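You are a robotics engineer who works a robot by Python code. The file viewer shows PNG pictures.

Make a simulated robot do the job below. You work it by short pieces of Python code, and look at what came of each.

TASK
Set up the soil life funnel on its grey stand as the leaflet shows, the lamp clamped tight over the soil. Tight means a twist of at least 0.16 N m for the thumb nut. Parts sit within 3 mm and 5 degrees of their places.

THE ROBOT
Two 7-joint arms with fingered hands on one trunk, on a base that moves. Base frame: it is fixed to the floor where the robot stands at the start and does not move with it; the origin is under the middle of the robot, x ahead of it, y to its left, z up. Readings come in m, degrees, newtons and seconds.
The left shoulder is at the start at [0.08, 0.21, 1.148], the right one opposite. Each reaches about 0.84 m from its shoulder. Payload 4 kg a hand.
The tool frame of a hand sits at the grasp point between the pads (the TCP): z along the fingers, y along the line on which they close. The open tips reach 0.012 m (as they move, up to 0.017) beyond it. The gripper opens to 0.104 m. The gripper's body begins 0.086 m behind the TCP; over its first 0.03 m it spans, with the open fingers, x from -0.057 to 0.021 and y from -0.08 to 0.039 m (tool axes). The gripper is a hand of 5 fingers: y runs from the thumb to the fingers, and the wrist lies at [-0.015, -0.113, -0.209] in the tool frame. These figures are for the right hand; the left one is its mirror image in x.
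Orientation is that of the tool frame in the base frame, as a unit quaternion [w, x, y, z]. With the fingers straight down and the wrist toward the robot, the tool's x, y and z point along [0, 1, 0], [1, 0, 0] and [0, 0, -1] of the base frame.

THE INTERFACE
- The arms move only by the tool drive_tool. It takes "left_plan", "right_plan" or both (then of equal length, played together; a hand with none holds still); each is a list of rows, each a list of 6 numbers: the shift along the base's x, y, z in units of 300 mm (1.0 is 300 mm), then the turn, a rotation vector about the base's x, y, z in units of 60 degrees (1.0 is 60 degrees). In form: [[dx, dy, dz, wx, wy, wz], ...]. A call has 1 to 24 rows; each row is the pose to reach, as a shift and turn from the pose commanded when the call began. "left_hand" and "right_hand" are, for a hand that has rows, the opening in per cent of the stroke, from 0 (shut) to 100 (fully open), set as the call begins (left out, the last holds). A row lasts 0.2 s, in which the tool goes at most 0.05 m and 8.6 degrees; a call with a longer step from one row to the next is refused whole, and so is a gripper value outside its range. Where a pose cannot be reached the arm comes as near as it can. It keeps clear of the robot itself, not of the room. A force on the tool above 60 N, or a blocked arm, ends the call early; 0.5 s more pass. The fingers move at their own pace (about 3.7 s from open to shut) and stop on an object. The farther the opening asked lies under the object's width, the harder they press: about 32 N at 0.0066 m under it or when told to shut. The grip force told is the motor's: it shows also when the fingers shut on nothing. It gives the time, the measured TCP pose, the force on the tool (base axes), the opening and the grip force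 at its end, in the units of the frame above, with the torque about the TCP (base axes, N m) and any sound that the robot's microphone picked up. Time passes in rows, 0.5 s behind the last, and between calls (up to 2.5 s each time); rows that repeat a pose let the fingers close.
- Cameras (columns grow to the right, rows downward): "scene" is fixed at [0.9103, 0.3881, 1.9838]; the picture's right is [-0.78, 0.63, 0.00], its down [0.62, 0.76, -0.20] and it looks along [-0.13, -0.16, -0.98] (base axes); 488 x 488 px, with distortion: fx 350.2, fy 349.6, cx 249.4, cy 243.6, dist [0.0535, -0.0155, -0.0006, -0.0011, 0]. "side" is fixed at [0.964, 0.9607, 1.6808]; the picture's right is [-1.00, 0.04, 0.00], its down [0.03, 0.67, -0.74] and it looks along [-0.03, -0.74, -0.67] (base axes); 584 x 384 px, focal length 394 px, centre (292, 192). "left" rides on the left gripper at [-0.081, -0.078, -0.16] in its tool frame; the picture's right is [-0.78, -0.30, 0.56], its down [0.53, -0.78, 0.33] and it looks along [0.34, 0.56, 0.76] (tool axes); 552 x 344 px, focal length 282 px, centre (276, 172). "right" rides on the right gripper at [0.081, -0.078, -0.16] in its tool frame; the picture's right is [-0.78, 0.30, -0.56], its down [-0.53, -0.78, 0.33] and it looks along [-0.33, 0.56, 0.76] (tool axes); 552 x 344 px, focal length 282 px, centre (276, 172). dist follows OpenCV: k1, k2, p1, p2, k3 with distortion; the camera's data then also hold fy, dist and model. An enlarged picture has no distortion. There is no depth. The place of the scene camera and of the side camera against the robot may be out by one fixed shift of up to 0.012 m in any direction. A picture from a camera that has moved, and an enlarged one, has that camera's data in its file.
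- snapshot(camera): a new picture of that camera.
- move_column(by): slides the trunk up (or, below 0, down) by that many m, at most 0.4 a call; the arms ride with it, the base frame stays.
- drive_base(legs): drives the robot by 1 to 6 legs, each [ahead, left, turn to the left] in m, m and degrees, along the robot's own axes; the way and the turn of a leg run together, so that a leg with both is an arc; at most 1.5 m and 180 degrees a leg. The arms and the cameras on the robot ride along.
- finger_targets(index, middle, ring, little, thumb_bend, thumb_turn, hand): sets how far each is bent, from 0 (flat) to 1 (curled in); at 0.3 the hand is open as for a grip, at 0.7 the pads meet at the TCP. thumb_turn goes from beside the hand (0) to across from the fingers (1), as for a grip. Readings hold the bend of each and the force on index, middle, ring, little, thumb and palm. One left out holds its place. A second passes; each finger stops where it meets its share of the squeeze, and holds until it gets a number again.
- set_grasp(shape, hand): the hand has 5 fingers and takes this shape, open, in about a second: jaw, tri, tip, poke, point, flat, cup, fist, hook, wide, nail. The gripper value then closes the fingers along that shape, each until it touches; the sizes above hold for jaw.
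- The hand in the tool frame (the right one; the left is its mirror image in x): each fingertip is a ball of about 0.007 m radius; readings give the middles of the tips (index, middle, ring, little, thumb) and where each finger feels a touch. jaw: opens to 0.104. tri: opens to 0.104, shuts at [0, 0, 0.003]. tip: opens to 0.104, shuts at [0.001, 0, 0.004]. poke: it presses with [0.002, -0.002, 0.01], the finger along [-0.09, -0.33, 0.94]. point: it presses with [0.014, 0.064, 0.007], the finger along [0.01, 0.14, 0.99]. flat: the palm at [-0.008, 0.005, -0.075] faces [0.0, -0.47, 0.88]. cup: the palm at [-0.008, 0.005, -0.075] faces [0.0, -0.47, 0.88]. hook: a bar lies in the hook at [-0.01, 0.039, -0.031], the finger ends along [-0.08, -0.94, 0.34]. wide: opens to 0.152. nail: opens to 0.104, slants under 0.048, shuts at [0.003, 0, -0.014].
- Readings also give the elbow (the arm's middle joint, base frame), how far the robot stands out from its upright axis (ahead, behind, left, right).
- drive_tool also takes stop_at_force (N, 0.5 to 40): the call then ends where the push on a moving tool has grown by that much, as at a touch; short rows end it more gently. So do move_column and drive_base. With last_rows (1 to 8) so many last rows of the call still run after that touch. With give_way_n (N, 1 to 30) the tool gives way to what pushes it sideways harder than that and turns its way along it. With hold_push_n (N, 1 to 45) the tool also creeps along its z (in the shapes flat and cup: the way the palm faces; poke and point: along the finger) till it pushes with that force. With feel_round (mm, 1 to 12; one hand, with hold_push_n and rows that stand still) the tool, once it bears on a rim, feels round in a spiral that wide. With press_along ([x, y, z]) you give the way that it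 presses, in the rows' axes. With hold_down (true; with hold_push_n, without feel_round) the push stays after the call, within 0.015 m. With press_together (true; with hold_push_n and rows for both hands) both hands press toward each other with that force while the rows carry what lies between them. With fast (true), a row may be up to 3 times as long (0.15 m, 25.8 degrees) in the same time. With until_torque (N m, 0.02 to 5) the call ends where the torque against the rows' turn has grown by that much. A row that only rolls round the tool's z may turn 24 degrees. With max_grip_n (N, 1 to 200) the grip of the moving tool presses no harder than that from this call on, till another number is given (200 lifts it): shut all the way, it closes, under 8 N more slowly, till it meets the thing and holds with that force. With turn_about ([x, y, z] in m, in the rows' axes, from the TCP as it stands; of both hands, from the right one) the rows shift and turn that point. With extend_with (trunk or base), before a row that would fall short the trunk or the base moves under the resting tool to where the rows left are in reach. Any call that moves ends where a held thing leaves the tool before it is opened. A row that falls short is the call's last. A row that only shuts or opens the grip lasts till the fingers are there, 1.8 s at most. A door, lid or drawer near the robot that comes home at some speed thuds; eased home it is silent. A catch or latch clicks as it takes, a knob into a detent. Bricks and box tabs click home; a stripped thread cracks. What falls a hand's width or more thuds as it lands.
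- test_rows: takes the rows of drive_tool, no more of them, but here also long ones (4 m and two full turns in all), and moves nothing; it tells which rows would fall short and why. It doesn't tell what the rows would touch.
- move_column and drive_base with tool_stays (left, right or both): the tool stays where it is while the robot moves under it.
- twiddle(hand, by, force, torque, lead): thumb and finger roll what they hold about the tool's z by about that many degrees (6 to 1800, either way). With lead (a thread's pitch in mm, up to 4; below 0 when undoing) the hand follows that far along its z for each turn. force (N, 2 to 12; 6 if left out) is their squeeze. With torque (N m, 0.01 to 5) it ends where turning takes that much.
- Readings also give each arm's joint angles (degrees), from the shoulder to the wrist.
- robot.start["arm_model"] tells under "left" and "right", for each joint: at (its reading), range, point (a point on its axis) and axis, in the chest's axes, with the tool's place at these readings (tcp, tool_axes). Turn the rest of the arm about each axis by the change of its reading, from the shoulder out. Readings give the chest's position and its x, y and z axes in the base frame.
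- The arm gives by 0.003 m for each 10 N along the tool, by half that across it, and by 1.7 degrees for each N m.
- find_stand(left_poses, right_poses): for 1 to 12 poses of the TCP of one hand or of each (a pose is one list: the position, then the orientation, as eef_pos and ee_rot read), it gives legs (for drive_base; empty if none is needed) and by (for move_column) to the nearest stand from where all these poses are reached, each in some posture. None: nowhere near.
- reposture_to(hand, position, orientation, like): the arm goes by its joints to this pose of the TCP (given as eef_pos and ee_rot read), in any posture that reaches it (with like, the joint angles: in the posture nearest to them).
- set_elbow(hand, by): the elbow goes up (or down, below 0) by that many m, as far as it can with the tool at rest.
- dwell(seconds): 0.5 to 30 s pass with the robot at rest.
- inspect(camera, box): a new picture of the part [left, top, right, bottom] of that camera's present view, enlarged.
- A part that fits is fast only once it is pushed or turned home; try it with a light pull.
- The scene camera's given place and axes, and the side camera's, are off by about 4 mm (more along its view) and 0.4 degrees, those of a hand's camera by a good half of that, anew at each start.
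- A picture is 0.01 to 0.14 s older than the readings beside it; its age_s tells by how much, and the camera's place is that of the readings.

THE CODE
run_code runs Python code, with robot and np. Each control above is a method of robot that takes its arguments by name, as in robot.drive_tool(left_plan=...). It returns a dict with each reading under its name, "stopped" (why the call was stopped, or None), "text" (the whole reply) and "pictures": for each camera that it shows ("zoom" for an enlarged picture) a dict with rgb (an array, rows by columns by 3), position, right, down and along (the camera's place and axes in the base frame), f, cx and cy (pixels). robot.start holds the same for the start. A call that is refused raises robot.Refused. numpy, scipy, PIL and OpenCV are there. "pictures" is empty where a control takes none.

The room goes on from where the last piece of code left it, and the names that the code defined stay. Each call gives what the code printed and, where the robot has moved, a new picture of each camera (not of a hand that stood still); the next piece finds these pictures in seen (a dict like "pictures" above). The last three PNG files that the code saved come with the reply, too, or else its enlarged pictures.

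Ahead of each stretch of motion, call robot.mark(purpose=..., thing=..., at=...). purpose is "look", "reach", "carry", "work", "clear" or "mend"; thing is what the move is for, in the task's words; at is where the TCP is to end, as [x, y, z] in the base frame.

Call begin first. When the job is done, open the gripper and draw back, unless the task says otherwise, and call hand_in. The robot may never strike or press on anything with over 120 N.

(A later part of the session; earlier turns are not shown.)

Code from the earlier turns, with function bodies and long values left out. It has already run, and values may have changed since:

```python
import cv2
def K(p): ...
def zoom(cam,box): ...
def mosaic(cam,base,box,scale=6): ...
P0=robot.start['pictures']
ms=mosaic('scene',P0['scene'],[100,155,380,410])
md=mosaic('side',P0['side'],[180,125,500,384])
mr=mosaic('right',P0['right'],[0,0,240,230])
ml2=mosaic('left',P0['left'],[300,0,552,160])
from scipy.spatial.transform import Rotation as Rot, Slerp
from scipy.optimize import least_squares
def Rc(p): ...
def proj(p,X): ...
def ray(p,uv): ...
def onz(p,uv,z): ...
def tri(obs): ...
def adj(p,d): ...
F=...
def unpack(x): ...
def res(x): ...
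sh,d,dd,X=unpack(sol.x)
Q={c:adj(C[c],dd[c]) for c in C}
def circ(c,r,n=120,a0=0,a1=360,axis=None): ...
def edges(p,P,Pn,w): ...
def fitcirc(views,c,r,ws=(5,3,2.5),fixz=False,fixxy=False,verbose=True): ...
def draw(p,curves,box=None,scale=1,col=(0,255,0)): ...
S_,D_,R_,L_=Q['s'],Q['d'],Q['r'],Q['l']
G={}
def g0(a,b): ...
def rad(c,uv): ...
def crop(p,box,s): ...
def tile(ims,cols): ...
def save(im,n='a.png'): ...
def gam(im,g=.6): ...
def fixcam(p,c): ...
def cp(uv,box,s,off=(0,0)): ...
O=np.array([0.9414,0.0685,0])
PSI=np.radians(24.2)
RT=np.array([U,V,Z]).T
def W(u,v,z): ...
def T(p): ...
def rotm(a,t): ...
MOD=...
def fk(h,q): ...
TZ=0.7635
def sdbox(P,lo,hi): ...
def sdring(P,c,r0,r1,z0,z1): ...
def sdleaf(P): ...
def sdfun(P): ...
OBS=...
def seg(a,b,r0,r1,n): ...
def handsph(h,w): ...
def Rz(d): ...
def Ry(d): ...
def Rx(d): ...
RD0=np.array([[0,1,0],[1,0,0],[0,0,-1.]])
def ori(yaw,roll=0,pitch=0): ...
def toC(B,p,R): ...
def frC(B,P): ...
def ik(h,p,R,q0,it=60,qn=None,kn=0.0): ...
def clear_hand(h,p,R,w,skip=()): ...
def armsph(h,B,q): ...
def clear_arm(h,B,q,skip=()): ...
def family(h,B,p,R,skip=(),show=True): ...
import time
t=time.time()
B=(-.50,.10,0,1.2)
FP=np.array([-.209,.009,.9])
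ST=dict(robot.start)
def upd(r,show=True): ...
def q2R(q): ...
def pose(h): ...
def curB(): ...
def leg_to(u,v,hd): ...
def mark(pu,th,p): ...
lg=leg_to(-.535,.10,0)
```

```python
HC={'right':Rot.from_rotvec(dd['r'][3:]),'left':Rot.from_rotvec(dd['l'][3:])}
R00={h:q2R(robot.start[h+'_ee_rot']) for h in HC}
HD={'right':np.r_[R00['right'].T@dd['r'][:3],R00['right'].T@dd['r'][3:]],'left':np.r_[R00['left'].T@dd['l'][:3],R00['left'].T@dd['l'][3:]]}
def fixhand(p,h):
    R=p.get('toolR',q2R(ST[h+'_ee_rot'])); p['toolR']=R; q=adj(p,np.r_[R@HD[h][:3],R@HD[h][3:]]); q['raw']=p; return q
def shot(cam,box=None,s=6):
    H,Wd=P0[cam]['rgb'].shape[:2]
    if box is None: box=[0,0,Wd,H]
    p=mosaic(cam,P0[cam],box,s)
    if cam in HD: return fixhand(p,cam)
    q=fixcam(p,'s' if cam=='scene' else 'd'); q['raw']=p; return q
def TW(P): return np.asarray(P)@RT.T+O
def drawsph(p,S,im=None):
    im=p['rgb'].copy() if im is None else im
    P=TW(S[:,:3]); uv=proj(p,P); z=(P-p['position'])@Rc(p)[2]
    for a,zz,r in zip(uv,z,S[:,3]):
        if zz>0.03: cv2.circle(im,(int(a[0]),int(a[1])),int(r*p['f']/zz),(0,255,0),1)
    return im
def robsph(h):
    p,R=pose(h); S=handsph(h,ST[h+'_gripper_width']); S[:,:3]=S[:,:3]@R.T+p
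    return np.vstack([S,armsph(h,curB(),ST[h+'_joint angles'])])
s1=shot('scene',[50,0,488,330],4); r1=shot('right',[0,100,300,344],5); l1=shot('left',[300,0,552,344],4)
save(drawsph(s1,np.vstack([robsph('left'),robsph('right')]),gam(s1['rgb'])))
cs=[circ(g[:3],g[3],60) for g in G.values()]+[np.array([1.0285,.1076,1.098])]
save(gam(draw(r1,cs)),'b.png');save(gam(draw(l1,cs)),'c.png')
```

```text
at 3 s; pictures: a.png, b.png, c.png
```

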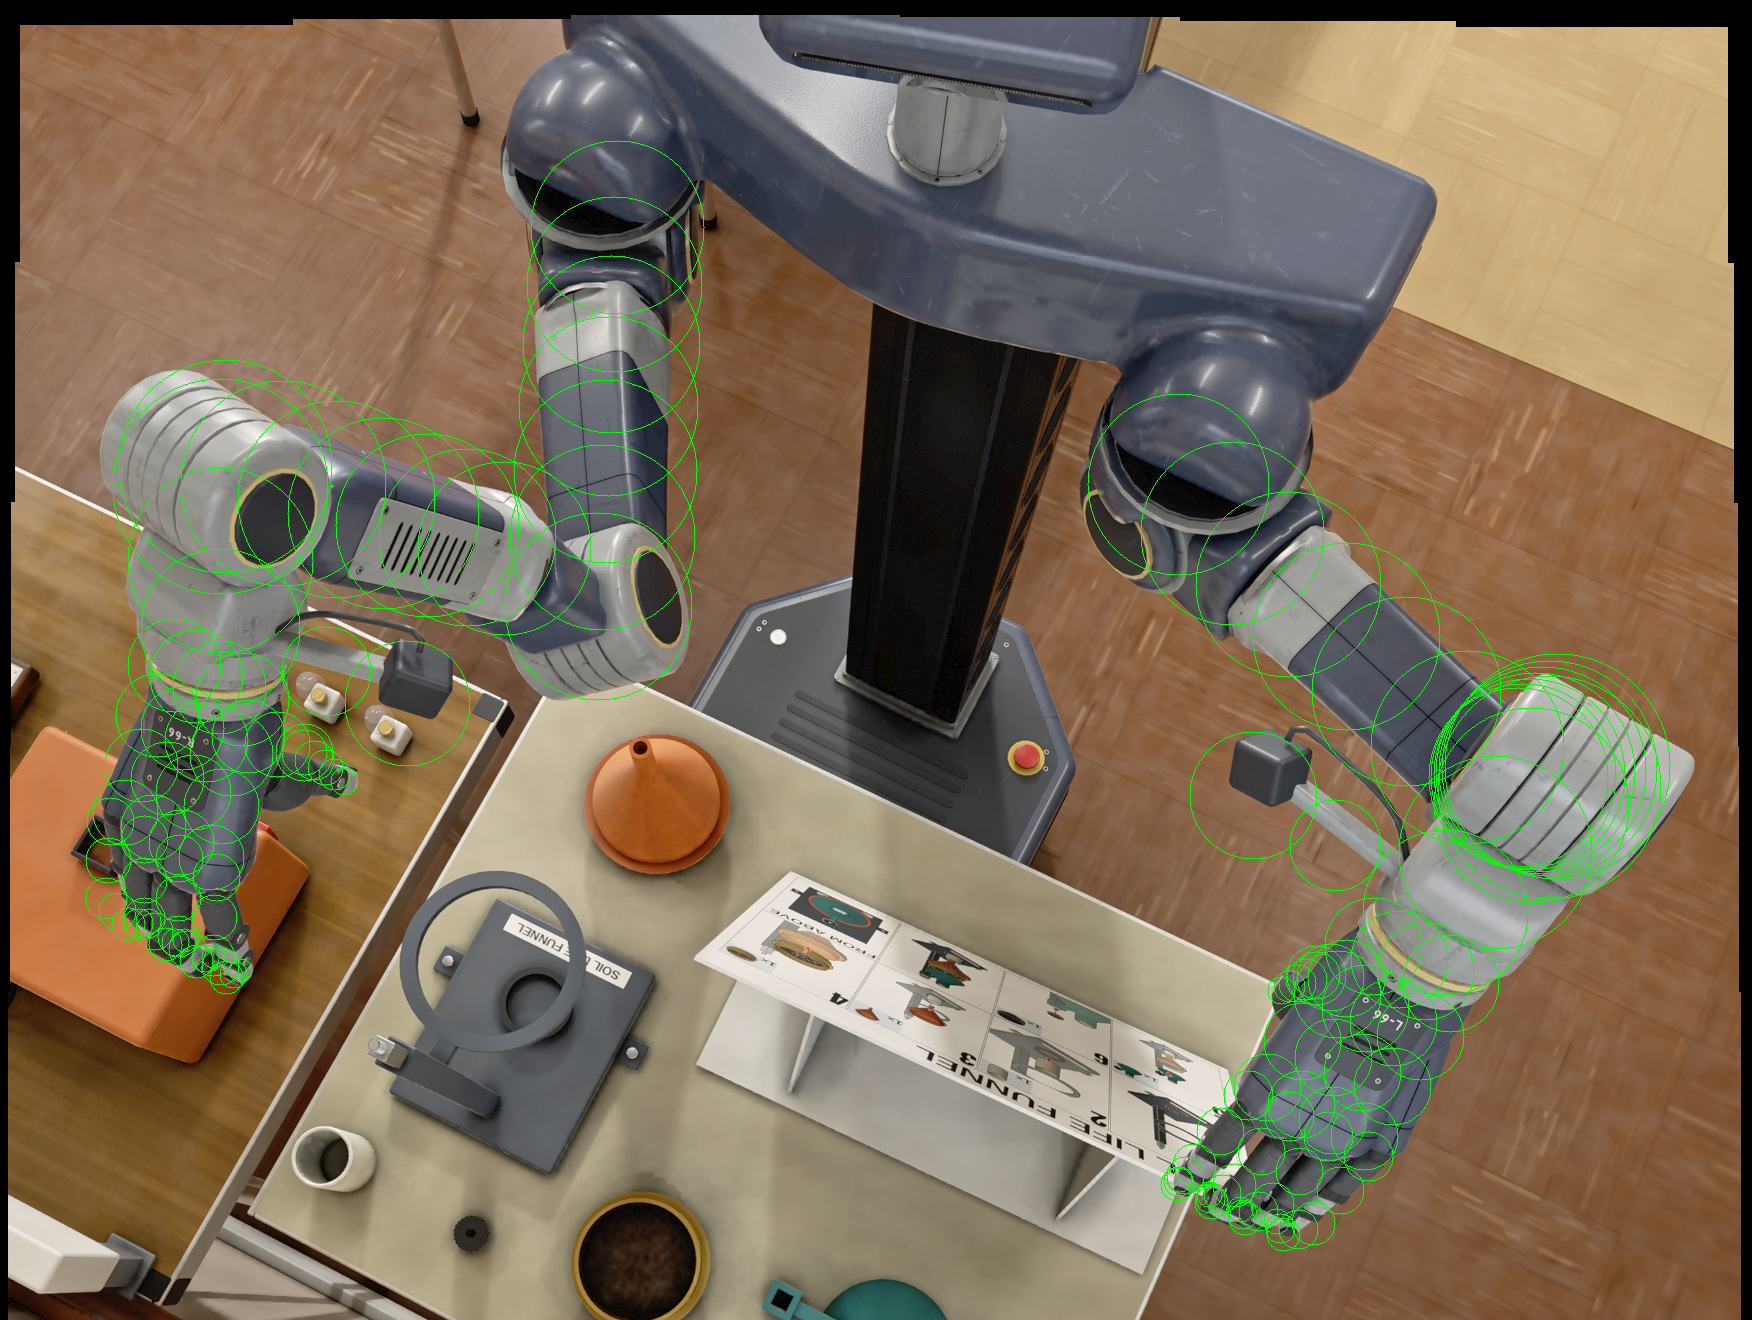

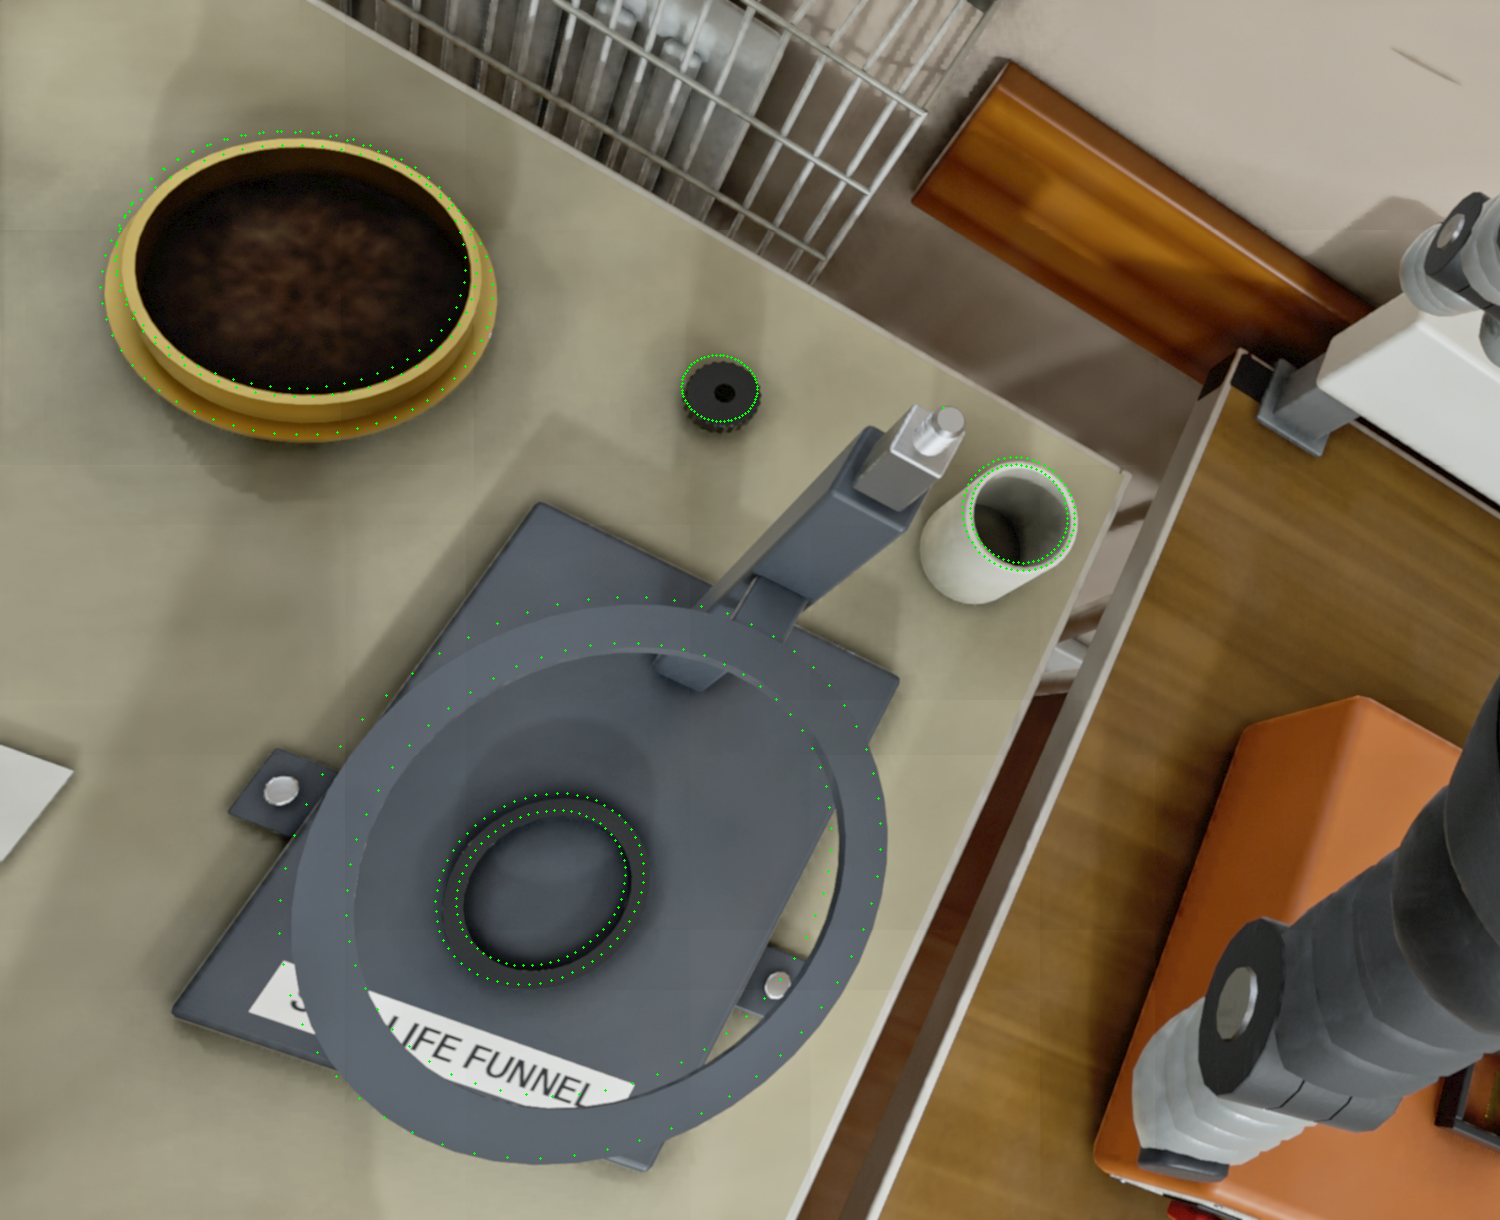

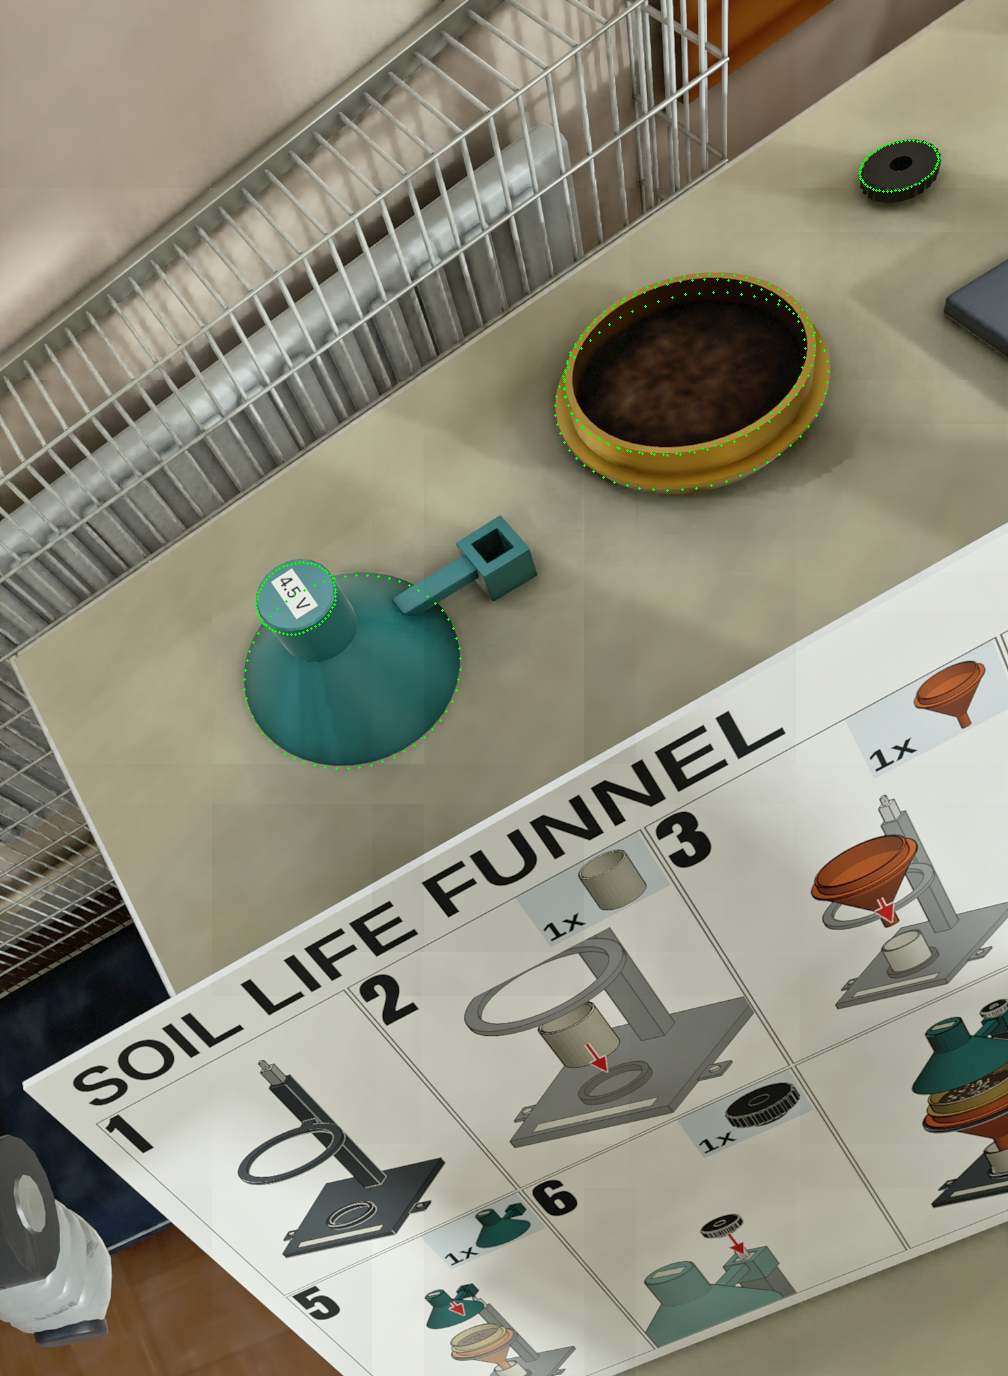

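```python
mr['toolR']=R00['right']; ml2['toolR']=R00['left']
VW={'s':('s',ms),'d':('d',md),'r':('right',mr),'l':('left',ml2),'r1':('right',r1['raw']),'l1':('left',l1['raw'])}
for n,uv in dict(stud=(949,421),nut=(724,393),scrL=(282,790),scrR=(778,985),lTL=(285,961),lBL=(248,1012),lTR=(635,1083),lfbase=(74,771)).items(): F[n]['r1']=uv
for n,uv in dict(nut=(901,163),lamp=(294,594),sock=(494,544),lfTL=(24,1084)).items(): F[n]['l1']=uv
F['stud']['d']=cp((264,56),[360,70],4);F['stud']['s']=cp((717,226),[220,580],4,(560,0))
F.pop('frm',None)
def cen(p,g,uv=None,ws=(8,4,2.5)):
    c=g[:3] if uv is None else onz(p,uv,g[2])
    x=fitcirc([p],c,g[3],ws=ws,fixz=True); return tuple(proj(p,x[:3]))
F['ring']={k:cen(p,G['ring_o'],ws=(3,2)) for k,p in dict(s=S_,d=D_,r=R_).items()}; F['ring']['r1']=cen(r1,G['ring_o'],proj(r1,G['ring_o'][:3])+[9,6],(4,3,2))
F['jar']={k:cen(p,G['jar_o'],ws=(3,2)) for k,p in dict(s=S_,d=D_).items()}; F['jar']['r1']=cen(r1,G['jar_i'],(1022,517),(3,2))
F['sv']={k:cen(p,np.r_[G['sv_o'][:3],.048],ws=(3,2)) for k,p in dict(s=S_,d=D_,l1=l1).items()}; F['sv']['r1']=cen(r1,np.r_[G['sv_o'][:3],.048],proj(r1,G['sv_o'][:3])+[4,7],(4,3,2))
def BA():
    global dd,HD,Q,S_,D_,PT
    names=list(F)
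    def cams(x):
        d={'s':x[3:9].copy(),'d':x[9:15].copy(),'right':x[15:21],'left':x[21:27]}; d['s'][:3]+=x[:3]; d['d'][:3]+=x[:3]
        Q={}
        for k,(c,p) in VW.items():
            Q[k]=adj(p,d[c]) if c in('s','d') else adj(p,np.r_[p['toolR']@d[c][:3],p['toolR']@d[c][3:]])
        return d,Q
    def f(x):
        d,Q=cams(x); X=x[27:].reshape(-1,3); sg=np.r_[[.006]*3,([.004]*3+[np.radians(.3)]*3)*2,([.002]*3+[np.radians(.2)]*3)*2]
        r=[x[:27]/sg]
        for k in Q:
            i=[j for j,n in enumerate(names) if k in F[n]]
            r.append((proj(Q[k],X[i])-np.array([F[names[j]][k] for j in i])).ravel()/.7)
        return np.concatenate(r)
    d,Q=cams(np.zeros(27)); X0=np.array([tri([(Q[k],uv) for k,uv in F[n].items()])[0] for n in names])
    s=least_squares(f,np.r_[np.zeros(27),X0.ravel()],x_scale=.001,loss='soft_l1'); d,Q=cams(s.x)
    dd={'s':d['s'],'d':d['d']}; HD={h:d[h] for h in('left','right')}; S_,D_=Q['s'],Q['d']
    for c in d: print(c,d[c][:3],np.degrees(d[c][3:]))
    cov=np.linalg.inv(s.jac.T@s.jac); PT={}
    for j,n in enumerate(names):
        X,e=tri([(Q[k],uv) for k,uv in F[n].items()]); PT[n]=X; print(n,T(X),np.abs(e).max(),np.sqrt(np.diag(cov))[27+3*j:30+3*j])
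BA()
```

```text
c [0.9415 0.0685 0.961 ] dia 0.1381 med res 0.24 120
c [0.9416 0.0681 0.961 ] dia 0.1381 med res 0.09 123
c [0.9413 0.0685 0.961 ] dia 0.1382 med res 0.23 107
c [0.9419 0.0656 0.961 ] dia 0.1377 med res 0.03 112
c [1.1528 0.0703 0.8275] dia 0.0501 med res 0.02 122
c [1.1528 0.0703 0.8275] dia 0.0503 med res 0.02 123
c [1.1528 0.0681 0.8275] dia 0.0432 med res 0.06 123
c [1.0073 0.299  0.8081] dia 0.0962 med res 0.02 123
c [1.0072 0.2989 0.8081] dia 0.0964 med res 0.04 123
c [1.0081 0.2983 0.8081] dia 0.0965 med res 0.07 123
c [1.007  0.2957 0.8081] dia 0.0960 med res 0.01 123
s [ 0.0006  0.0018 -0.006 ] [-0.3227 -0.0746 -0.3865]
d [0.0035 0.0022 0.0038] [-0.141   0.153  -0.1413]
right [ 0.001   0.0066 -0.    ] [ 0.5649 -0.1982  0.2831]
left [-0.002   0.0001 -0.0001] [-0.3328  0.0053  0.041 ]
spout [-0.2064  0.0058  0.9185] 1.0 [0.0024 0.0024 0.002 ]
scrL [0.0024 0.088  0.7669] 0.3 [0.0024 0.0023 0.0024]
scrR [ 0.0015 -0.097   0.7663] 0.9 [0.0028 0.0028 0.0023]
lTL [-0.044   0.0564  0.7746] 1.9 [0.0024 0.0024 0.0023]
lBL [-0.0599  0.0564  0.7741] 1.5 [0.0024 0.0024 0.0023]
lBR [-0.0597 -0.0647  0.7737] 0.8 [0.0027 0.0027 0.0023]
lTR [-0.044  -0.0643  0.7747] 1.5 [0.0027 0.0027 0.0023]
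lfbase [-0.0135  0.1423  0.7622] 1.2 [0.0022 0.0022 0.0025]
lfTR [-0.0548  0.1422  1.0262] 0.9 [0.0021 0.002  0.0019]
lfBR [-0.2065  0.1391  0.765 ] 2.1 [0.0021 0.0023 0.0024]
lfTL [-0.0618  0.5631  1.0276] 0.4 [0.0012 0.0012 0.0023]
lfbase2 [-0.0211  0.5631  0.7632] 0.3 [0.0014 0.0013 0.003 ]
stud [ 0.0986 -0.0039  1.0959] 0.3 [0.0025 0.0022 0.0017]
nut [0.2002 0.0392 0.7769] 0.8 [0.0027 0.0024 0.0023]
lamp [0.1341 0.3951 0.8667] 0.9 [0.0018 0.0016 0.0023]
sock [0.1332 0.2992 0.7953] 0.6 [0.002  0.0018 0.0024]
tabFR [ 0.2703 -0.1434  0.7581] 1.0 [0.0033 0.0029 0.0024]
tabNL [-0.3027  0.5742  0.762 ] 0.0 [0.0014 0.0015 0.0031]
ring [ 0.003  -0.0039  0.9592] 0.8 [0.0025 0.0023 0.0019]
jar [ 0.1962 -0.0898  0.8248] 0.3 [0.003  0.0026 0.0022]
sv [0.1577 0.1792 0.8054] 1.1 [0.0023 0.0021 0.0023]
at 3 s; pictures: none, as the robot has not moved
```

```python
STAND={'r':0,'l':0,'r1':1,'l1':1}
def BA(odo=(.002,.002,.1),pv=(.0005,.05),verbose=True):
    global dd,HD,Q,S_,D_,PT,ODO,PV
    names=list(F); hv=[k for k in VW if k not in('s','d')]; ns=max(STAND.values()); n0=27+3*ns+6*len(hv)
    def cams(x):
        d={'s':x[3:9].copy(),'d':x[9:15].copy(),'right':x[15:21],'left':x[21:27]}; d['s'][:3]+=x[:3]; d['d'][:3]+=x[:3]
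        Q={}
        for k,(c,p) in VW.items():
            if c in('s','d'): Q[k]=adj(p,d[c]); continue
            e=np.r_[p['toolR']@d[c][:3],p['toolR']@d[c][3:]]+x[27+3*ns+6*hv.index(k):][:6]
            if STAND[k]:
                o=x[27+3*(STAND[k]-1):][:3]; e=e+np.r_[np.r_[o[:2],0]+np.cross([0,0,o[2]],p['position']-[.45,-.03,0]),0,0,o[2]]
            Q[k]=adj(p,e)
        return d,Q
    sg=np.r_[[.006]*3,([.004]*3+[np.radians(.3)]*3)*2,([.002]*3+[np.radians(.2)]*3)*2,[odo[0],odo[1],np.radians(odo[2])]*ns,([pv[0]]*3+[np.radians(pv[1])]*3)*len(hv)]
    def f(x):
        d,Q=cams(x); X=x[n0:].reshape(-1,3); r=[x[:n0]/sg]
        for k in Q:
            i=[j for j,n in enumerate(names) if k in F[n]]
            r.append((proj(Q[k],X[i])-np.array([F[names[j]][k] for j in i])).ravel()/.8)
        return np.concatenate(r)
    d,Q=cams(np.zeros(n0)); X0=np.array([tri([(Q[k],uv) for k,uv in F[n].items()])[0] for n in names])
    s=least_squares(f,np.r_[np.zeros(n0),X0.ravel()],x_scale=.001); d,Q=cams(s.x)
    dd={'s':d['s'],'d':d['d']}; HD={h:d[h] for h in('left','right')}; S_,D_=Q['s'],Q['d']; ODO=s.x[27:27+3*ns].reshape(-1,3); PV=s.x[27+3*ns:n0].reshape(-1,6)
    print('cost',s.cost,'odo',ODO*[1,1,57.3])
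    for c in d: print(c,d[c][:3],np.degrees(d[c][3:]))
    for k,v in zip(hv,PV): print(k,v[:3],np.degrees(v[3:]))
    PT={}
    for j,n in enumerate(names):
        X,e=tri([(Q[k],uv) for k,uv in F[n].items()]); PT[n]=X
        if n in('jar','ring','spout','stud','lamp','sv','nut'): print(n,T(X),np.abs(e).max())
BA((1e-5,1e-5,1e-3),(1e-5,1e-3)); BA((.003,.003,.2),(1e-5,1e-3)); BA((1e-5,1e-5,1e-3)); BA()
```

```text
cost 49.93296223769249 odo [[-0.  0.  0.]]
s [-0.0012  0.0015 -0.006 ] [-0.3342 -0.1255 -0.4792]
d [0.0027 0.0015 0.0036] [-0.1568  0.1103 -0.2205]
right [0.0011 0.0046 0.0003] [ 0.4875 -0.1992  0.3447]
left [-0.0017 -0.0005 -0.0005] [-0.313  -0.0037  0.1042]
r [-0. -0. -0.] [-0.0001  0.0001 -0.    ]
l [0. 0. 0.] [ 0.0001 -0.0001  0.0001]
r1 [0. 0. 0.] [ 0.0002 -0.      0.    ]
l1 [-0. -0. -0.] [-0.0001  0.0001 -0.0001]
spout [-0.2078  0.0063  0.9187] 1.0
stud [ 0.0969 -0.0038  1.0961] 0.7
nut [0.1988 0.0391 0.7775] 0.9
lamp [0.1333 0.395  0.8673] 0.9
ring [ 0.0014 -0.0037  0.9596] 0.7
jar [ 0.1946 -0.0898  0.8255] 0.5
sv [0.1565 0.1791 0.8059] 1.4
cost 46.98130370874296 odo [[ 0.0004  0.0025 -0.0219]]
s [-0.0017  0.0038 -0.0048] [-0.3225 -0.0531 -0.3288]
d [0.0006 0.0049 0.0045] [-0.1119  0.1809 -0.0728]
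right [0.0008 0.0033 0.0005] [ 0.5421 -0.1664  0.165 ]
left [-0.0014 -0.0028 -0.0006] [-0.2471  0.0322 -0.0482]
r [-0. -0. -0.] [-0.0001  0.0001 -0.    ]
l [0. 0. 0.] [ 0.0001 -0.0001  0.0001]
r1 [0. 0. 0.] [ 0.0001 -0.     -0.    ]
l1 [-0. -0. -0.] [-0.0001  0.0001 -0.0001]
spout [-0.2085  0.0075  0.917 ] 0.9
stud [ 0.0972 -0.0018  1.0948] 0.7
nut [0.199  0.0417 0.7752] 0.8
lamp [0.1325 0.3983 0.8658] 1.0
ring [ 0.0014 -0.0019  0.9579] 0.8
jar [ 0.1951 -0.0876  0.8232] 0.4
sv [0.1562 0.1819 0.804 ] 1.5
cost 35.522055312580456 odo [[-0.  0.  0.]]
s [-0.0024  0.0003 -0.0058] [-0.217  -0.1337 -0.3695]
d [0.0005 0.0015 0.0048] [-0.0646  0.0948 -0.1228]
right [0.0005 0.0032 0.0002] [ 0.3881 -0.0975  0.1714]
left [-0.0007 -0.0009 -0.0003] [-0.287  -0.008   0.0498]
r [-0.0001 -0.0003 -0.0003] [-0.0517  0.0276  0.0205]
l [ 0.0001 -0.     -0.    ] [ 0.0042 -0.0157 -0.0236]
r1 [0.0001 0.0004 0.0003] [ 0.0433  0.0146 -0.0313]
l1 [-0.0002 -0.0001  0.0001] [-0.0035 -0.0039  0.0205]
spout [-0.208   0.0068  0.9179] 0.8
stud [ 0.0967 -0.003   1.0958] 0.6
nut [0.1988 0.0408 0.7774] 0.6
lamp [0.1325 0.3963 0.8671] 0.7
ring [ 0.0014 -0.0026  0.9593] 0.4
jar [ 0.1949 -0.0881  0.8255] 0.4
sv [0.1562 0.1807 0.806 ] 0.5
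cost 34.516958705435776 odo [[-0.      0.0014  0.0092]]
s [-0.003   0.0015 -0.0054] [-0.2221 -0.103  -0.2958]
d [-0.0009  0.0031  0.005 ] [-0.0575  0.1254 -0.0494]
right [0.0004 0.0026 0.0003] [ 0.4147 -0.0874  0.1025]
left [-0.0007 -0.0019 -0.0003] [-0.249   0.0007 -0.0156]
r [-0.0001 -0.0002 -0.0003] [-0.042   0.0276  0.0287]
l [ 0.0001  0.0001 -0.    ] [ 0.0129 -0.0166 -0.0138]
r1 [0.0002 0.0003 0.0002] [ 0.0344  0.0126 -0.0351]
l1 [-0.0002 -0.0002  0.    ] [-0.0123 -0.004   0.0147]
spout [-0.2084  0.0077  0.9174] 0.9
stud [ 0.0966 -0.0017  1.0954] 0.6
nut [0.1986 0.0422 0.7766] 0.6
lamp [0.1318 0.398  0.8665] 0.8
ring [ 0.0012 -0.0015  0.9587] 0.5
jar [ 0.1949 -0.0868  0.8247] 0.4
sv [0.1558 0.1822 0.8053] 0.5
at 3 s; pictures: none, as the robot has not moved
```

```python
from scipy.interpolate import CubicSpline, PchipInterpolator
from scipy.spatial.transform import RotationSpline
_hs=handsph
def handsph(h,w):
    S=_hs('right',w)[:-5]
    S=np.vstack([S,seg((-.015,-.071,-.153),(-.015,-.113,-.209),.033,.037,3),[[.085,-.085,-.17,.024],[.055,-.08,-.163,.012],[.035,-.078,-.16,.012]]])
    if h=='left': S[:,0]*=-1
    return S
def armsph(h,B,q):
    _,_,pts,axs=fk(h,q); pts=frC(B,pts); axs=axs@Rz(B[2]).T
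    return np.vstack([seg(pts[1],pts[3],.055,.05,7),seg(pts[3]-.02*axs[3],pts[3]+.02*axs[3],.05,.05,2),seg(pts[4],pts[5],.045,.038,7),seg(pts[5]-.018*axs[5],pts[5]+.018*axs[5],.039,.039,2)])
def path(h,wps,n=None,v=.035,w=6.5,start=None):
    p0,R0=start or pose(h); Ps=np.array([p0]+[np.asarray(p,float) for p,R in wps]); Rs=Rot.from_matrix([R0]+[R for p,R in wps])
    d=np.maximum(np.linalg.norm(np.diff(Ps,axis=0),axis=1)/v,np.degrees((Rs[1:]*Rs[:-1].inv()).magnitude())/w); d=np.maximum(d,1e-3)**.8
    s=np.r_[0,np.cumsum(d)]; sp=PchipInterpolator(s,Ps); sl=Slerp(s,Rs)
    ss=np.linspace(0,s[-1],400); ss[-1]=s[-1]; P=sp(ss); Rr=sl(ss)
    c=np.r_[0,np.cumsum(np.maximum(np.linalg.norm(np.diff(P,axis=0),axis=1)/v,np.degrees((Rr[1:]*Rr[:-1].inv()).magnitude())/w)+1e-9)]
    if n is None: n=int(min(24,max(2,np.ceil(c[-1]+2))))
    wt=np.ones(n)
    if n>=6: wt[[0,-1]]=.35; wt[[1,-2]]=.7
    elif n>=3: wt[[0,-1]]=.6
    t=np.clip(np.interp(np.cumsum(wt)/wt.sum()*c[-1],c,ss),0,s[-1])
    return list(zip(sp(t),sl(t).as_matrix()))
def rows(h,pl,start=None):
    p0,R0=start or pose(h)
    return [[float(x) for x in np.r_[RT@(p-p0)/.3,RT@Rot.from_matrix(R@R0.T).as_rotvec()/np.radians(60)]] for p,R in pl]
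def sim(h,pl,w,skip=(),q=None,B=None,every=2,held=None):
    q=np.array(ST[h+'_joint angles']) if q is None else q; B=B or curB()
    for i,(p,R) in enumerate(pl):
        q,n=ik(h,*toC(B,p,R),q)
        if i%every==0 or i==len(pl)-1:
            a=clear_hand(h,p,R,w,skip); b=clear_arm(h,B,q,skip); s=''
            if held is not None:
                P=held[:,:3]@R.T+p; s='held %.3f %s'%min(((OBS[o](P)-held[:,3]).min(),o) for o in OBS if o not in skip)
            print(i,p.round(3),q.round(0),'err %.3f hand %.3f %s arm %.3f %s'%(n,*a,*b),frC(B,fk(h,q)[2])[3].round(2),s)
    return q
def ypr(R): 
    e=Rot.from_matrix(R@RD0.T).as_euler('ZYX',degrees=True); return np.array([e[0],e[2],-e[1]]).round(2)
def rep(h):
    p,R=pose(h); print('t',ST['time'],'stopped',ST['stopped'],'|',h,p,'yaw/roll/pitch',ypr(R),'F',(np.array(ST[h+'_contact_force'])@RT).round(1),'M',(np.array(ST[h+'_wrist_torque'])@RT).round(2),'w',ST[h+'_gripper_width'],'grip',ST[h+'_finger_force'],ST[h+'_finger forces'])
    print('   q',ST[h+'_joint angles'],'elbow',T(ST[h+'_elbow']).round(3),'chest z',ST['chest position'][2],'tips',ST[h+'_fingertips'])
KNOWN=set(robot.start.keys())
def extra(r):
    for l in r['text'].split('\n'):
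        if l.split(':')[0] not in KNOWN: print('   >',l)
def go(h,pl,grip=None,start=None,**kw):
    a={h+'_plan':rows(h,pl,start)}
    if grip is not None: a[h+'_hand']=grip
    r=upd(robot.drive_tool(**a,**kw),False); rep(h); extra(r); return r
def test(h,pl): print(robot.test_rows(**{h+'_plan':rows(h,pl)})['text'])
RJ=ori(-25,50); JAR=T(PT['jar']); fw=RJ[:,2]*[1,1,0]; fw/=np.linalg.norm(fw)
pg=JAR-fw*.006+[0,0,-.011]
pl=path('right',[((.11,-.13,1.10),ori(-10,28)),(pg-fw*.02+[0,0,.065],RJ)])
sim('right',pl,.08); test('right',pl)
```

```text
0 [ 0.038 -0.048  1.235] [ -25.  100.   26.   61.  -42. -114.  -12.] err 0.000 hand 0.132 stud arm 0.188 leaf [-0.2   0.01  1.18] 
2 [ 0.06  -0.083  1.199] [ -21.   95.   34.   65.  -37. -110.  -12.] err 0.000 hand 0.117 stud arm 0.170 ring [-0.19 -0.    1.16] 
4 [ 0.087 -0.117  1.151] [ -17.   90.   43.   67.  -32. -105.  -11.] err 0.000 hand 0.117 stud arm 0.147 ring [-0.18 -0.02  1.13] 
6 [ 0.113 -0.13   1.094] [-15.  84.  52.  67. -26. -98. -10.] err 0.000 hand 0.108 stud arm 0.125 ring [-0.18 -0.03  1.11] 
8 [ 0.136 -0.129  1.034] [-16.  77.  59.  68. -20. -88.  -9.] err 0.000 hand 0.097 ring arm 0.090 funnel [-0.19 -0.02  1.07] 
10 [ 0.157 -0.126  0.972] [-17.  71.  65.  65. -14. -78.  -9.] err 0.000 hand 0.081 ring arm 0.059 funnel [-0.2  -0.02  1.04] 
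12 [ 0.175 -0.117  0.911] [-18.  65.  71.  60.  -7. -67. -10.] err 0.000 hand 0.043 psu arm 0.036 funnel [-0.22 -0.02  1.02] 
14 [ 0.184 -0.11   0.879] [-18.  63.  74.  56.  -3. -61. -11.] err 0.000 hand 0.028 psu arm 0.027 funnel [-0.22 -0.02  1.01] 
every row is in reach
right fingertips at the last pose, as now bent (base frame): [[1.214, 0.046, 0.88], [1.215, 0.036, 0.867], [1.215, 0.022, 0.856], [1.213, -0.003, 0.857], [1.097, 0.043, 0.876]]
at 3 s; pictures: scene, side
```

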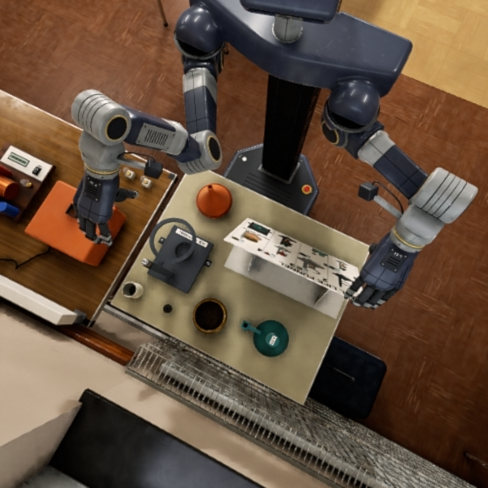

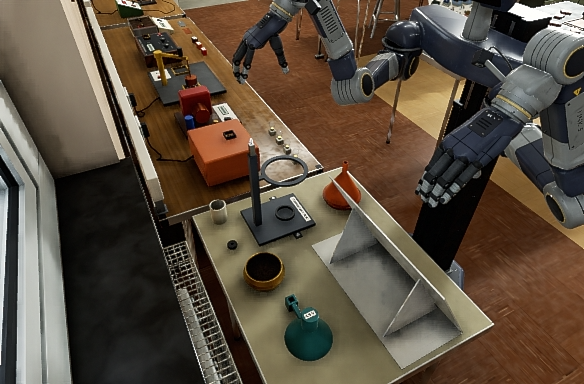

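```python
mark('reach','jar',pg)
r=upd(robot.set_grasp(shape='tri',hand='right'),False); rep('right'); extra(r)
pl=path('right',[((.10,-.125,1.11),ori(-10,25)),(pg-fw*.025+[0,0,.125],RJ)])
r=go('right',pl,grip=76); print(pl[-1][0])
```

```text
t 3.9 stopped None | right [ 0.0351 -0.0429  1.2403] yaw/roll/pitch [-1.36 -0.13 -0.19] F [-1.9  0.9  0.1] M [0. 0. 0.] w 0.1021 grip 0.1 [0.0, 0.0, 0.0, 0.1, 0.0, 0.1]
   q [-26.3, 100.2, 24.4, 62.4, -42.4, -115.6, -12.2] elbow [-0.199  0.015  1.182] chest z 1.1477 tips [[0.0078, 0.0585, 0.0028], [-0.0087, 0.0585, 0.0043], [-0.0248, -0.0068, -0.0519], [-0.0359, -0.0089, -0.0558], [-0.0002, -0.0588, 0.0015]]
t 7.7 stopped None | right [ 0.1815 -0.1162  0.9386] yaw/roll/pitch [-24.96  49.94   0.09] F [ 0.2 -0.8  0.7] M [-0.   -0.01  0.  ] w 0.0775 grip 0.0 [0.0, 0.1, 0.0, 0.0, 0.0, 0.1]
   q [-20.1, 70.0, 76.3, 63.9, -10.8, -68.2, -9.6] elbow [-0.205 -0.008  1.038] chest z 1.1473 tips [[0.0088, 0.0469, 0.0038], [-0.0097, 0.0469, 0.0043], [-0.0251, -0.0072, -0.0547], [-0.0367, -0.0074, -0.0611], [-0.0001, -0.0472, 0.0032]]
   > right joints allow a turn about the tool's z of: [90.0, -70.0]
[ 0.1818 -0.1149  0.9387]
at 8 s; pictures: scene, right, side
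```

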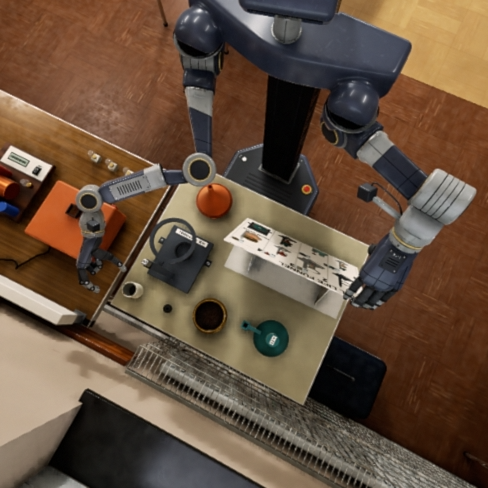

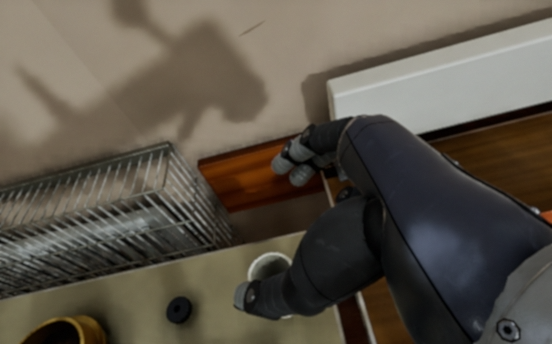

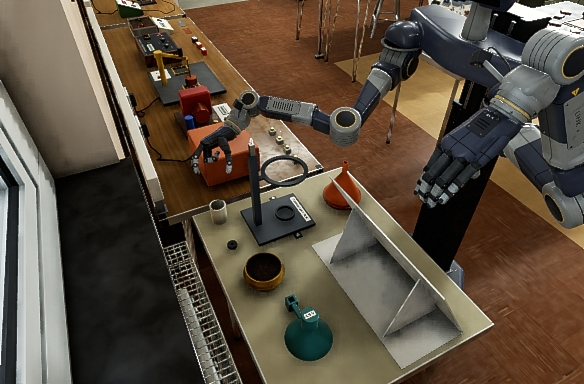

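```python
def swivel(h,q,B,direction,n=30,step=4,skip=()):
    q=np.array(q,float); p,R,_,_=fk(h,q); prev=None; out=[]
    for i in range(n):
        pp,_,pts,axs=fk(h,q); J=np.vstack([np.cross(axs,pp-pts).T,.25*axs.T]); nv=np.linalg.svd(J)[2][-1]
        if prev is None: nv*=np.sign(nv[2])*direction
        else: nv*=np.sign(nv@prev)
        prev=nv; q,e=ik(h,p,R,q+nv*step); out.append(q)
        if i%3==2: print(q.round(0),'%.3f %s'%clear_arm(h,B,q,skip),frC(B,fk(h,q)[2])[3].round(3))
    return out
qs=swivel('right',ST['right_joint angles'],curB(),-1,45)
q0=np.array(ST['right_joint angles']); B=curB()
pre=pg-fw*.02+[0,0,.06]
qt,_=ik('right',*toC(B,pre,RJ),qs[38]); print(qt)
def simj(h,q0,qt,w,skip=(),B=None):
    B=B or curB()
    for t in np.linspace(0,1,11):
        q=q0+(qt-q0)*t; p,R,_,_=fk(h,q); p=frC(B,p); R=Rz(B[2])@R
        print(p.round(3),ypr(R),'%.3f %s'%clear_hand(h,p,R,w,skip),'%.3f %s'%clear_arm(h,B,q,skip))
simj('right',q0,qt,.078)
r2=shot('right',[0,200,330,344],5); save(gam(draw(r2,[circ(PT['jar'],.025,60),circ(PT['nut'],.015,40),circ(PT['sv'],.052,60)])))
```

```text
[-19.  66.  68.  64.  -5. -69.  -5.] 0.035 funnel [-0.216 -0.017  1.017]
[-16.  61.  60.  64.   0. -69.   0.] 0.027 funnel [-0.223 -0.031  0.996]
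[-14.  58.  52.  64.   6. -69.   5.] 0.028 funnel [-0.23  -0.048  0.978]
[-10.  55.  43.  64.  11. -68.   9.] 0.027 funnel [-0.237 -0.066  0.963]
[ -6.  52.  34.  64.  16. -67.  14.] 0.034 funnel [-0.243 -0.085  0.951]
[ -2.  50.  25.  64.  20. -66.  18.] 0.048 funnel [-0.249 -0.105  0.942]
[  3.  49.  16.  64.  25. -65.  22.] 0.066 funnel [-0.255 -0.126  0.937]
[  8.  48.   7.  64.  29. -63.  25.] 0.086 funnel [-0.26  -0.146  0.933]
[ 13.  48.  -3.  64.  33. -61.  29.] 0.091 bulbs [-0.265 -0.167  0.933]
[ 18.  49. -12.  64.  38. -59.  32.] 0.091 bulbs [-0.269 -0.188  0.935]
[ 22.  50. -21.  64.  42. -56.  36.] 0.091 bulbs [-0.273 -0.209  0.939]
[ 27.  51. -30.  64.  46. -54.  39.] 0.094 bulbs [-0.277 -0.23   0.947]
[ 31.  54. -39.  64.  51. -51.  43.] 0.102 bulbs [-0.279 -0.251  0.957]
[ 35.  57. -48.  64.  55. -47.  46.] 0.113 bulbs [-0.281 -0.271  0.971]
[ 38.  60. -57.  64.  60. -44.  49.] 0.126 bulbs [-0.283 -0.29   0.988]
[ 28.8758  49.7495 -39.7366  55.7568  53.3761 -41.9537  35.1461]
[ 0.175 -0.114  0.943] [-24.92  50.18   0.4 ] 0.066 psu 0.054 funnel
[ 0.195 -0.149  0.983] [-28.46  49.74   6.38] 0.084 wall 0.050 funnel
[ 0.208 -0.17   1.017] [-30.53  49.64  11.42] 0.089 wall 0.057 funnel
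[ 0.217 -0.179  1.042] [-31.32  49.61  15.28] 0.102 wall 0.067 funnel
[ 0.223 -0.178  1.054] [-31.04  49.49  17.75] 0.110 wall 0.072 funnel
[ 0.226 -0.17   1.054] [-29.98  49.27  18.67] 0.108 wall 0.083 funnel
[ 0.227 -0.158  1.039] [-28.5   49.03  17.96] 0.094 wall 0.099 funnel
[ 0.224 -0.145  1.012] [-26.97  48.92  15.63] 0.074 wall 0.101 bulbs
[ 0.217 -0.132  0.974] [-25.73  49.03  11.75] 0.061 wall 0.095 bulbs
[ 0.204 -0.12   0.927] [-25.02  49.41   6.48] 0.058 psu 0.092 bulbs
[ 0.184 -0.11   0.874] [-25.  50.   0.] 0.025 psu 0.075 psu
at 8 s; pictures: a.png
```

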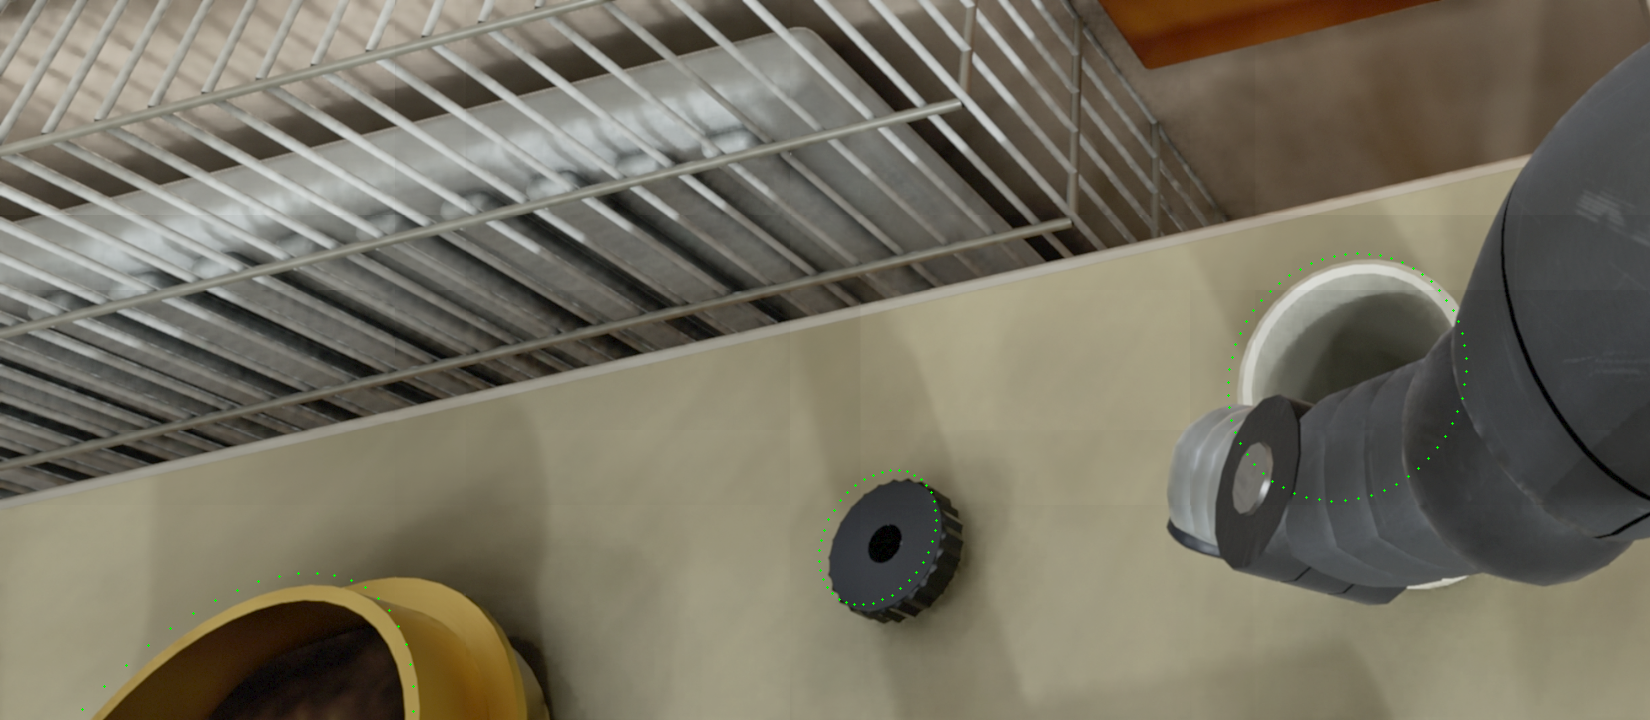

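```python
VW['r2']=('right',r2['raw']); STAND['r2']=1
F['nut']['r2']=(885,544)
x=fitcirc([(r2,-30,110)],onz(r2,proj(r2,PT['jar'])+[9,7],PT['jar'][2]),.025,ws=(5,3,2),fixz=True)
print(T(x[:3]),T(PT['jar']),T(onz(r2,(885,544),PT['nut'][2])),T(PT['nut']))
BA(pv=(.001,.08))
JAR=T(PT['jar']); pg=JAR-fw*.004+[0,0,-.011]; RING=T(PT['ring'])
pl=path('right',[(pg-fw*.008+[0,0,.04],RJ),(pg,RJ)],v=.025)
q=sim('right',pl,.078,('jar',),q=qs[22])
RP=ori(-5,50)
pl2=path('right',[(pg+[-.005,0,.035],RJ),((.07,-.075,.85),ori(-15,50)),((0,-.005,.843),RP)],start=(pg,RJ),v=.025)
held=np.array([np.r_[RJ.T@[0,0,-z],.025] for z in (0,.028)])
q=sim('right',pl2,.05,('jar',),q=q,every=1,held=held)
```

```text
c [1.1538 0.0666 0.8247] dia 0.0504 med res 0.01 123
[ 0.1929 -0.0888  0.8247] [ 0.1949 -0.0868  0.8247] [0.1962 0.0399 0.7766] [0.1986 0.0422 0.7766]
cost 32.86278780068183 odo [[0.0002 0.0012 0.0221]]
s [-0.0033  0.0014 -0.0064] [-0.1932 -0.0815 -0.2868]
d [-0.0013  0.0033  0.0042] [-0.0497  0.1477 -0.0463]
right [0.001  0.0022 0.0011] [ 0.3945 -0.0498  0.0909]
left [-0.0004 -0.0018 -0.    ] [-0.1981  0.0335 -0.0338]
r [-0.0001 -0.0004 -0.0005] [-0.0587  0.0434  0.047 ]
l [ 0.0001  0.0001 -0.0001] [ 0.0106 -0.0259 -0.0345]
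r1 [0.0001 0.0004 0.0003] [ 0.0192  0.0452 -0.0669]
l1 [-0.0004 -0.0004  0.0001] [-0.0026 -0.0074  0.04  ]
r2 [0.0004 0.0003 0.0002] [ 0.0153 -0.0136 -0.0078]
spout [-0.2087  0.0085  0.9168] 0.8
stud [ 0.0963 -0.001   1.0946] 0.5
nut [0.1981 0.0431 0.776 ] 0.5
lamp [0.1313 0.3987 0.8659] 0.7
ring [ 0.0008 -0.0007  0.9581] 0.4
jar [ 0.1944 -0.0858  0.824 ] 0.3
sv [0.1553 0.183  0.8048] 0.5
0 [ 0.182 -0.114  0.931] [  6.  49.  10.  61.  28. -62.  23.] err 0.000 hand 0.056 psu arm 0.079 funnel [-0.26 -0.14  0.94] 
2 [ 0.185 -0.106  0.897] [  5.  47.  10.  58.  29. -56.  21.] err 0.000 hand 0.041 psu arm 0.076 funnel [-0.26 -0.13  0.93] 
4 [ 0.189 -0.097  0.856] [  4.  45.  10.  53.  32. -50.  17.] err 0.000 hand 0.034 psu arm 0.056 psu [-0.27 -0.13  0.92] 
6 [ 0.192 -0.091  0.82 ] [  4.  44.  11.  47.  34. -45.  12.] err 0.000 hand 0.027 table arm 0.025 psu [-0.27 -0.13  0.92] 
7 [ 0.193 -0.089  0.813] [  4.  44.  11.  46.  35. -44.  11.] err 0.000 hand 0.020 table arm 0.020 psu [-0.27 -0.13  0.92] 
0 [ 0.193 -0.089  0.821] [  4.  44.  10.  47.  34. -45.  13.] err 0.000 hand 0.027 table arm 0.027 psu [-0.27 -0.13  0.92] held 0.005 table
1 [ 0.191 -0.089  0.837] [  3.  44.  10.  50.  33. -47.  15.] err 0.000 hand 0.041 psu arm 0.041 psu [-0.27 -0.13  0.92] held 0.021 table
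2 [ 0.176 -0.089  0.849] [  4.  43.  10.  55.  33. -51.  15.] err 0.000 hand 0.041 psu arm 0.050 psu [-0.28 -0.13  0.91] held 0.032 table
3 [ 0.153 -0.087  0.849] [  4.  39.  10.  61.  35. -55.  14.] err 0.000 hand 0.041 psu arm 0.049 psu [-0.3  -0.13  0.9 ] held 0.028 sbase
4 [ 0.13  -0.085  0.85 ] [  5.  35.  10.  67.  36. -58.  14.] err 0.000 hand 0.042 psu arm 0.049 psu [-0.31 -0.13  0.89] held 0.020 sbase
5 [ 0.108 -0.082  0.85 ] [  5.  32.  10.  72.  37. -61.  13.] err 0.000 hand 0.044 psu arm 0.051 psu [-0.33 -0.13  0.88] held 0.020 sbase
6 [ 0.085 -0.078  0.85 ] [  5.  28.  10.  77.  38. -64.  13.] err 0.000 hand 0.045 psu arm 0.056 psu [-0.34 -0.13  0.87] held 0.020 sbase
7 [ 0.062 -0.072  0.85 ] [  5.  25.  10.  81.  40. -67.  12.] err 0.000 hand 0.047 sbase arm 0.064 psu [-0.36 -0.12  0.87] held 0.020 sbase
8 [ 0.043 -0.06   0.849] [  5.  23.  10.  85.  41. -68.  11.] err 0.000 hand 0.044 post arm 0.066 table [-0.37 -0.12  0.86] held 0.019 sbase
9 [ 0.027 -0.044  0.847] [  4.  20.   9.  88.  42. -69.  11.] err 0.000 hand 0.035 post arm 0.069 table [-0.38 -0.12  0.86] held 0.013 seat
10 [ 0.013 -0.026  0.845] [  3.  18.   8.  90.  43. -69.  11.] err 0.000 hand 0.030 post arm 0.074 table [-0.39 -0.12  0.86] held 0.005 seat
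11 [ 0.004 -0.012  0.844] [  2.  17.   8.  91.  43. -69.  11.] err 0.000 hand 0.024 ring arm 0.077 table [-0.4  -0.12  0.85] held 0.007 seat
12 [ 0.    -0.005  0.843] [  1.  16.   7.  92.  43. -69.  11.] err 0.000 hand 0.022 ring arm 0.079 table [-0.4  -0.12  0.85] held 0.010 seat
at 8 s; pictures: none, as the robot has not moved
```

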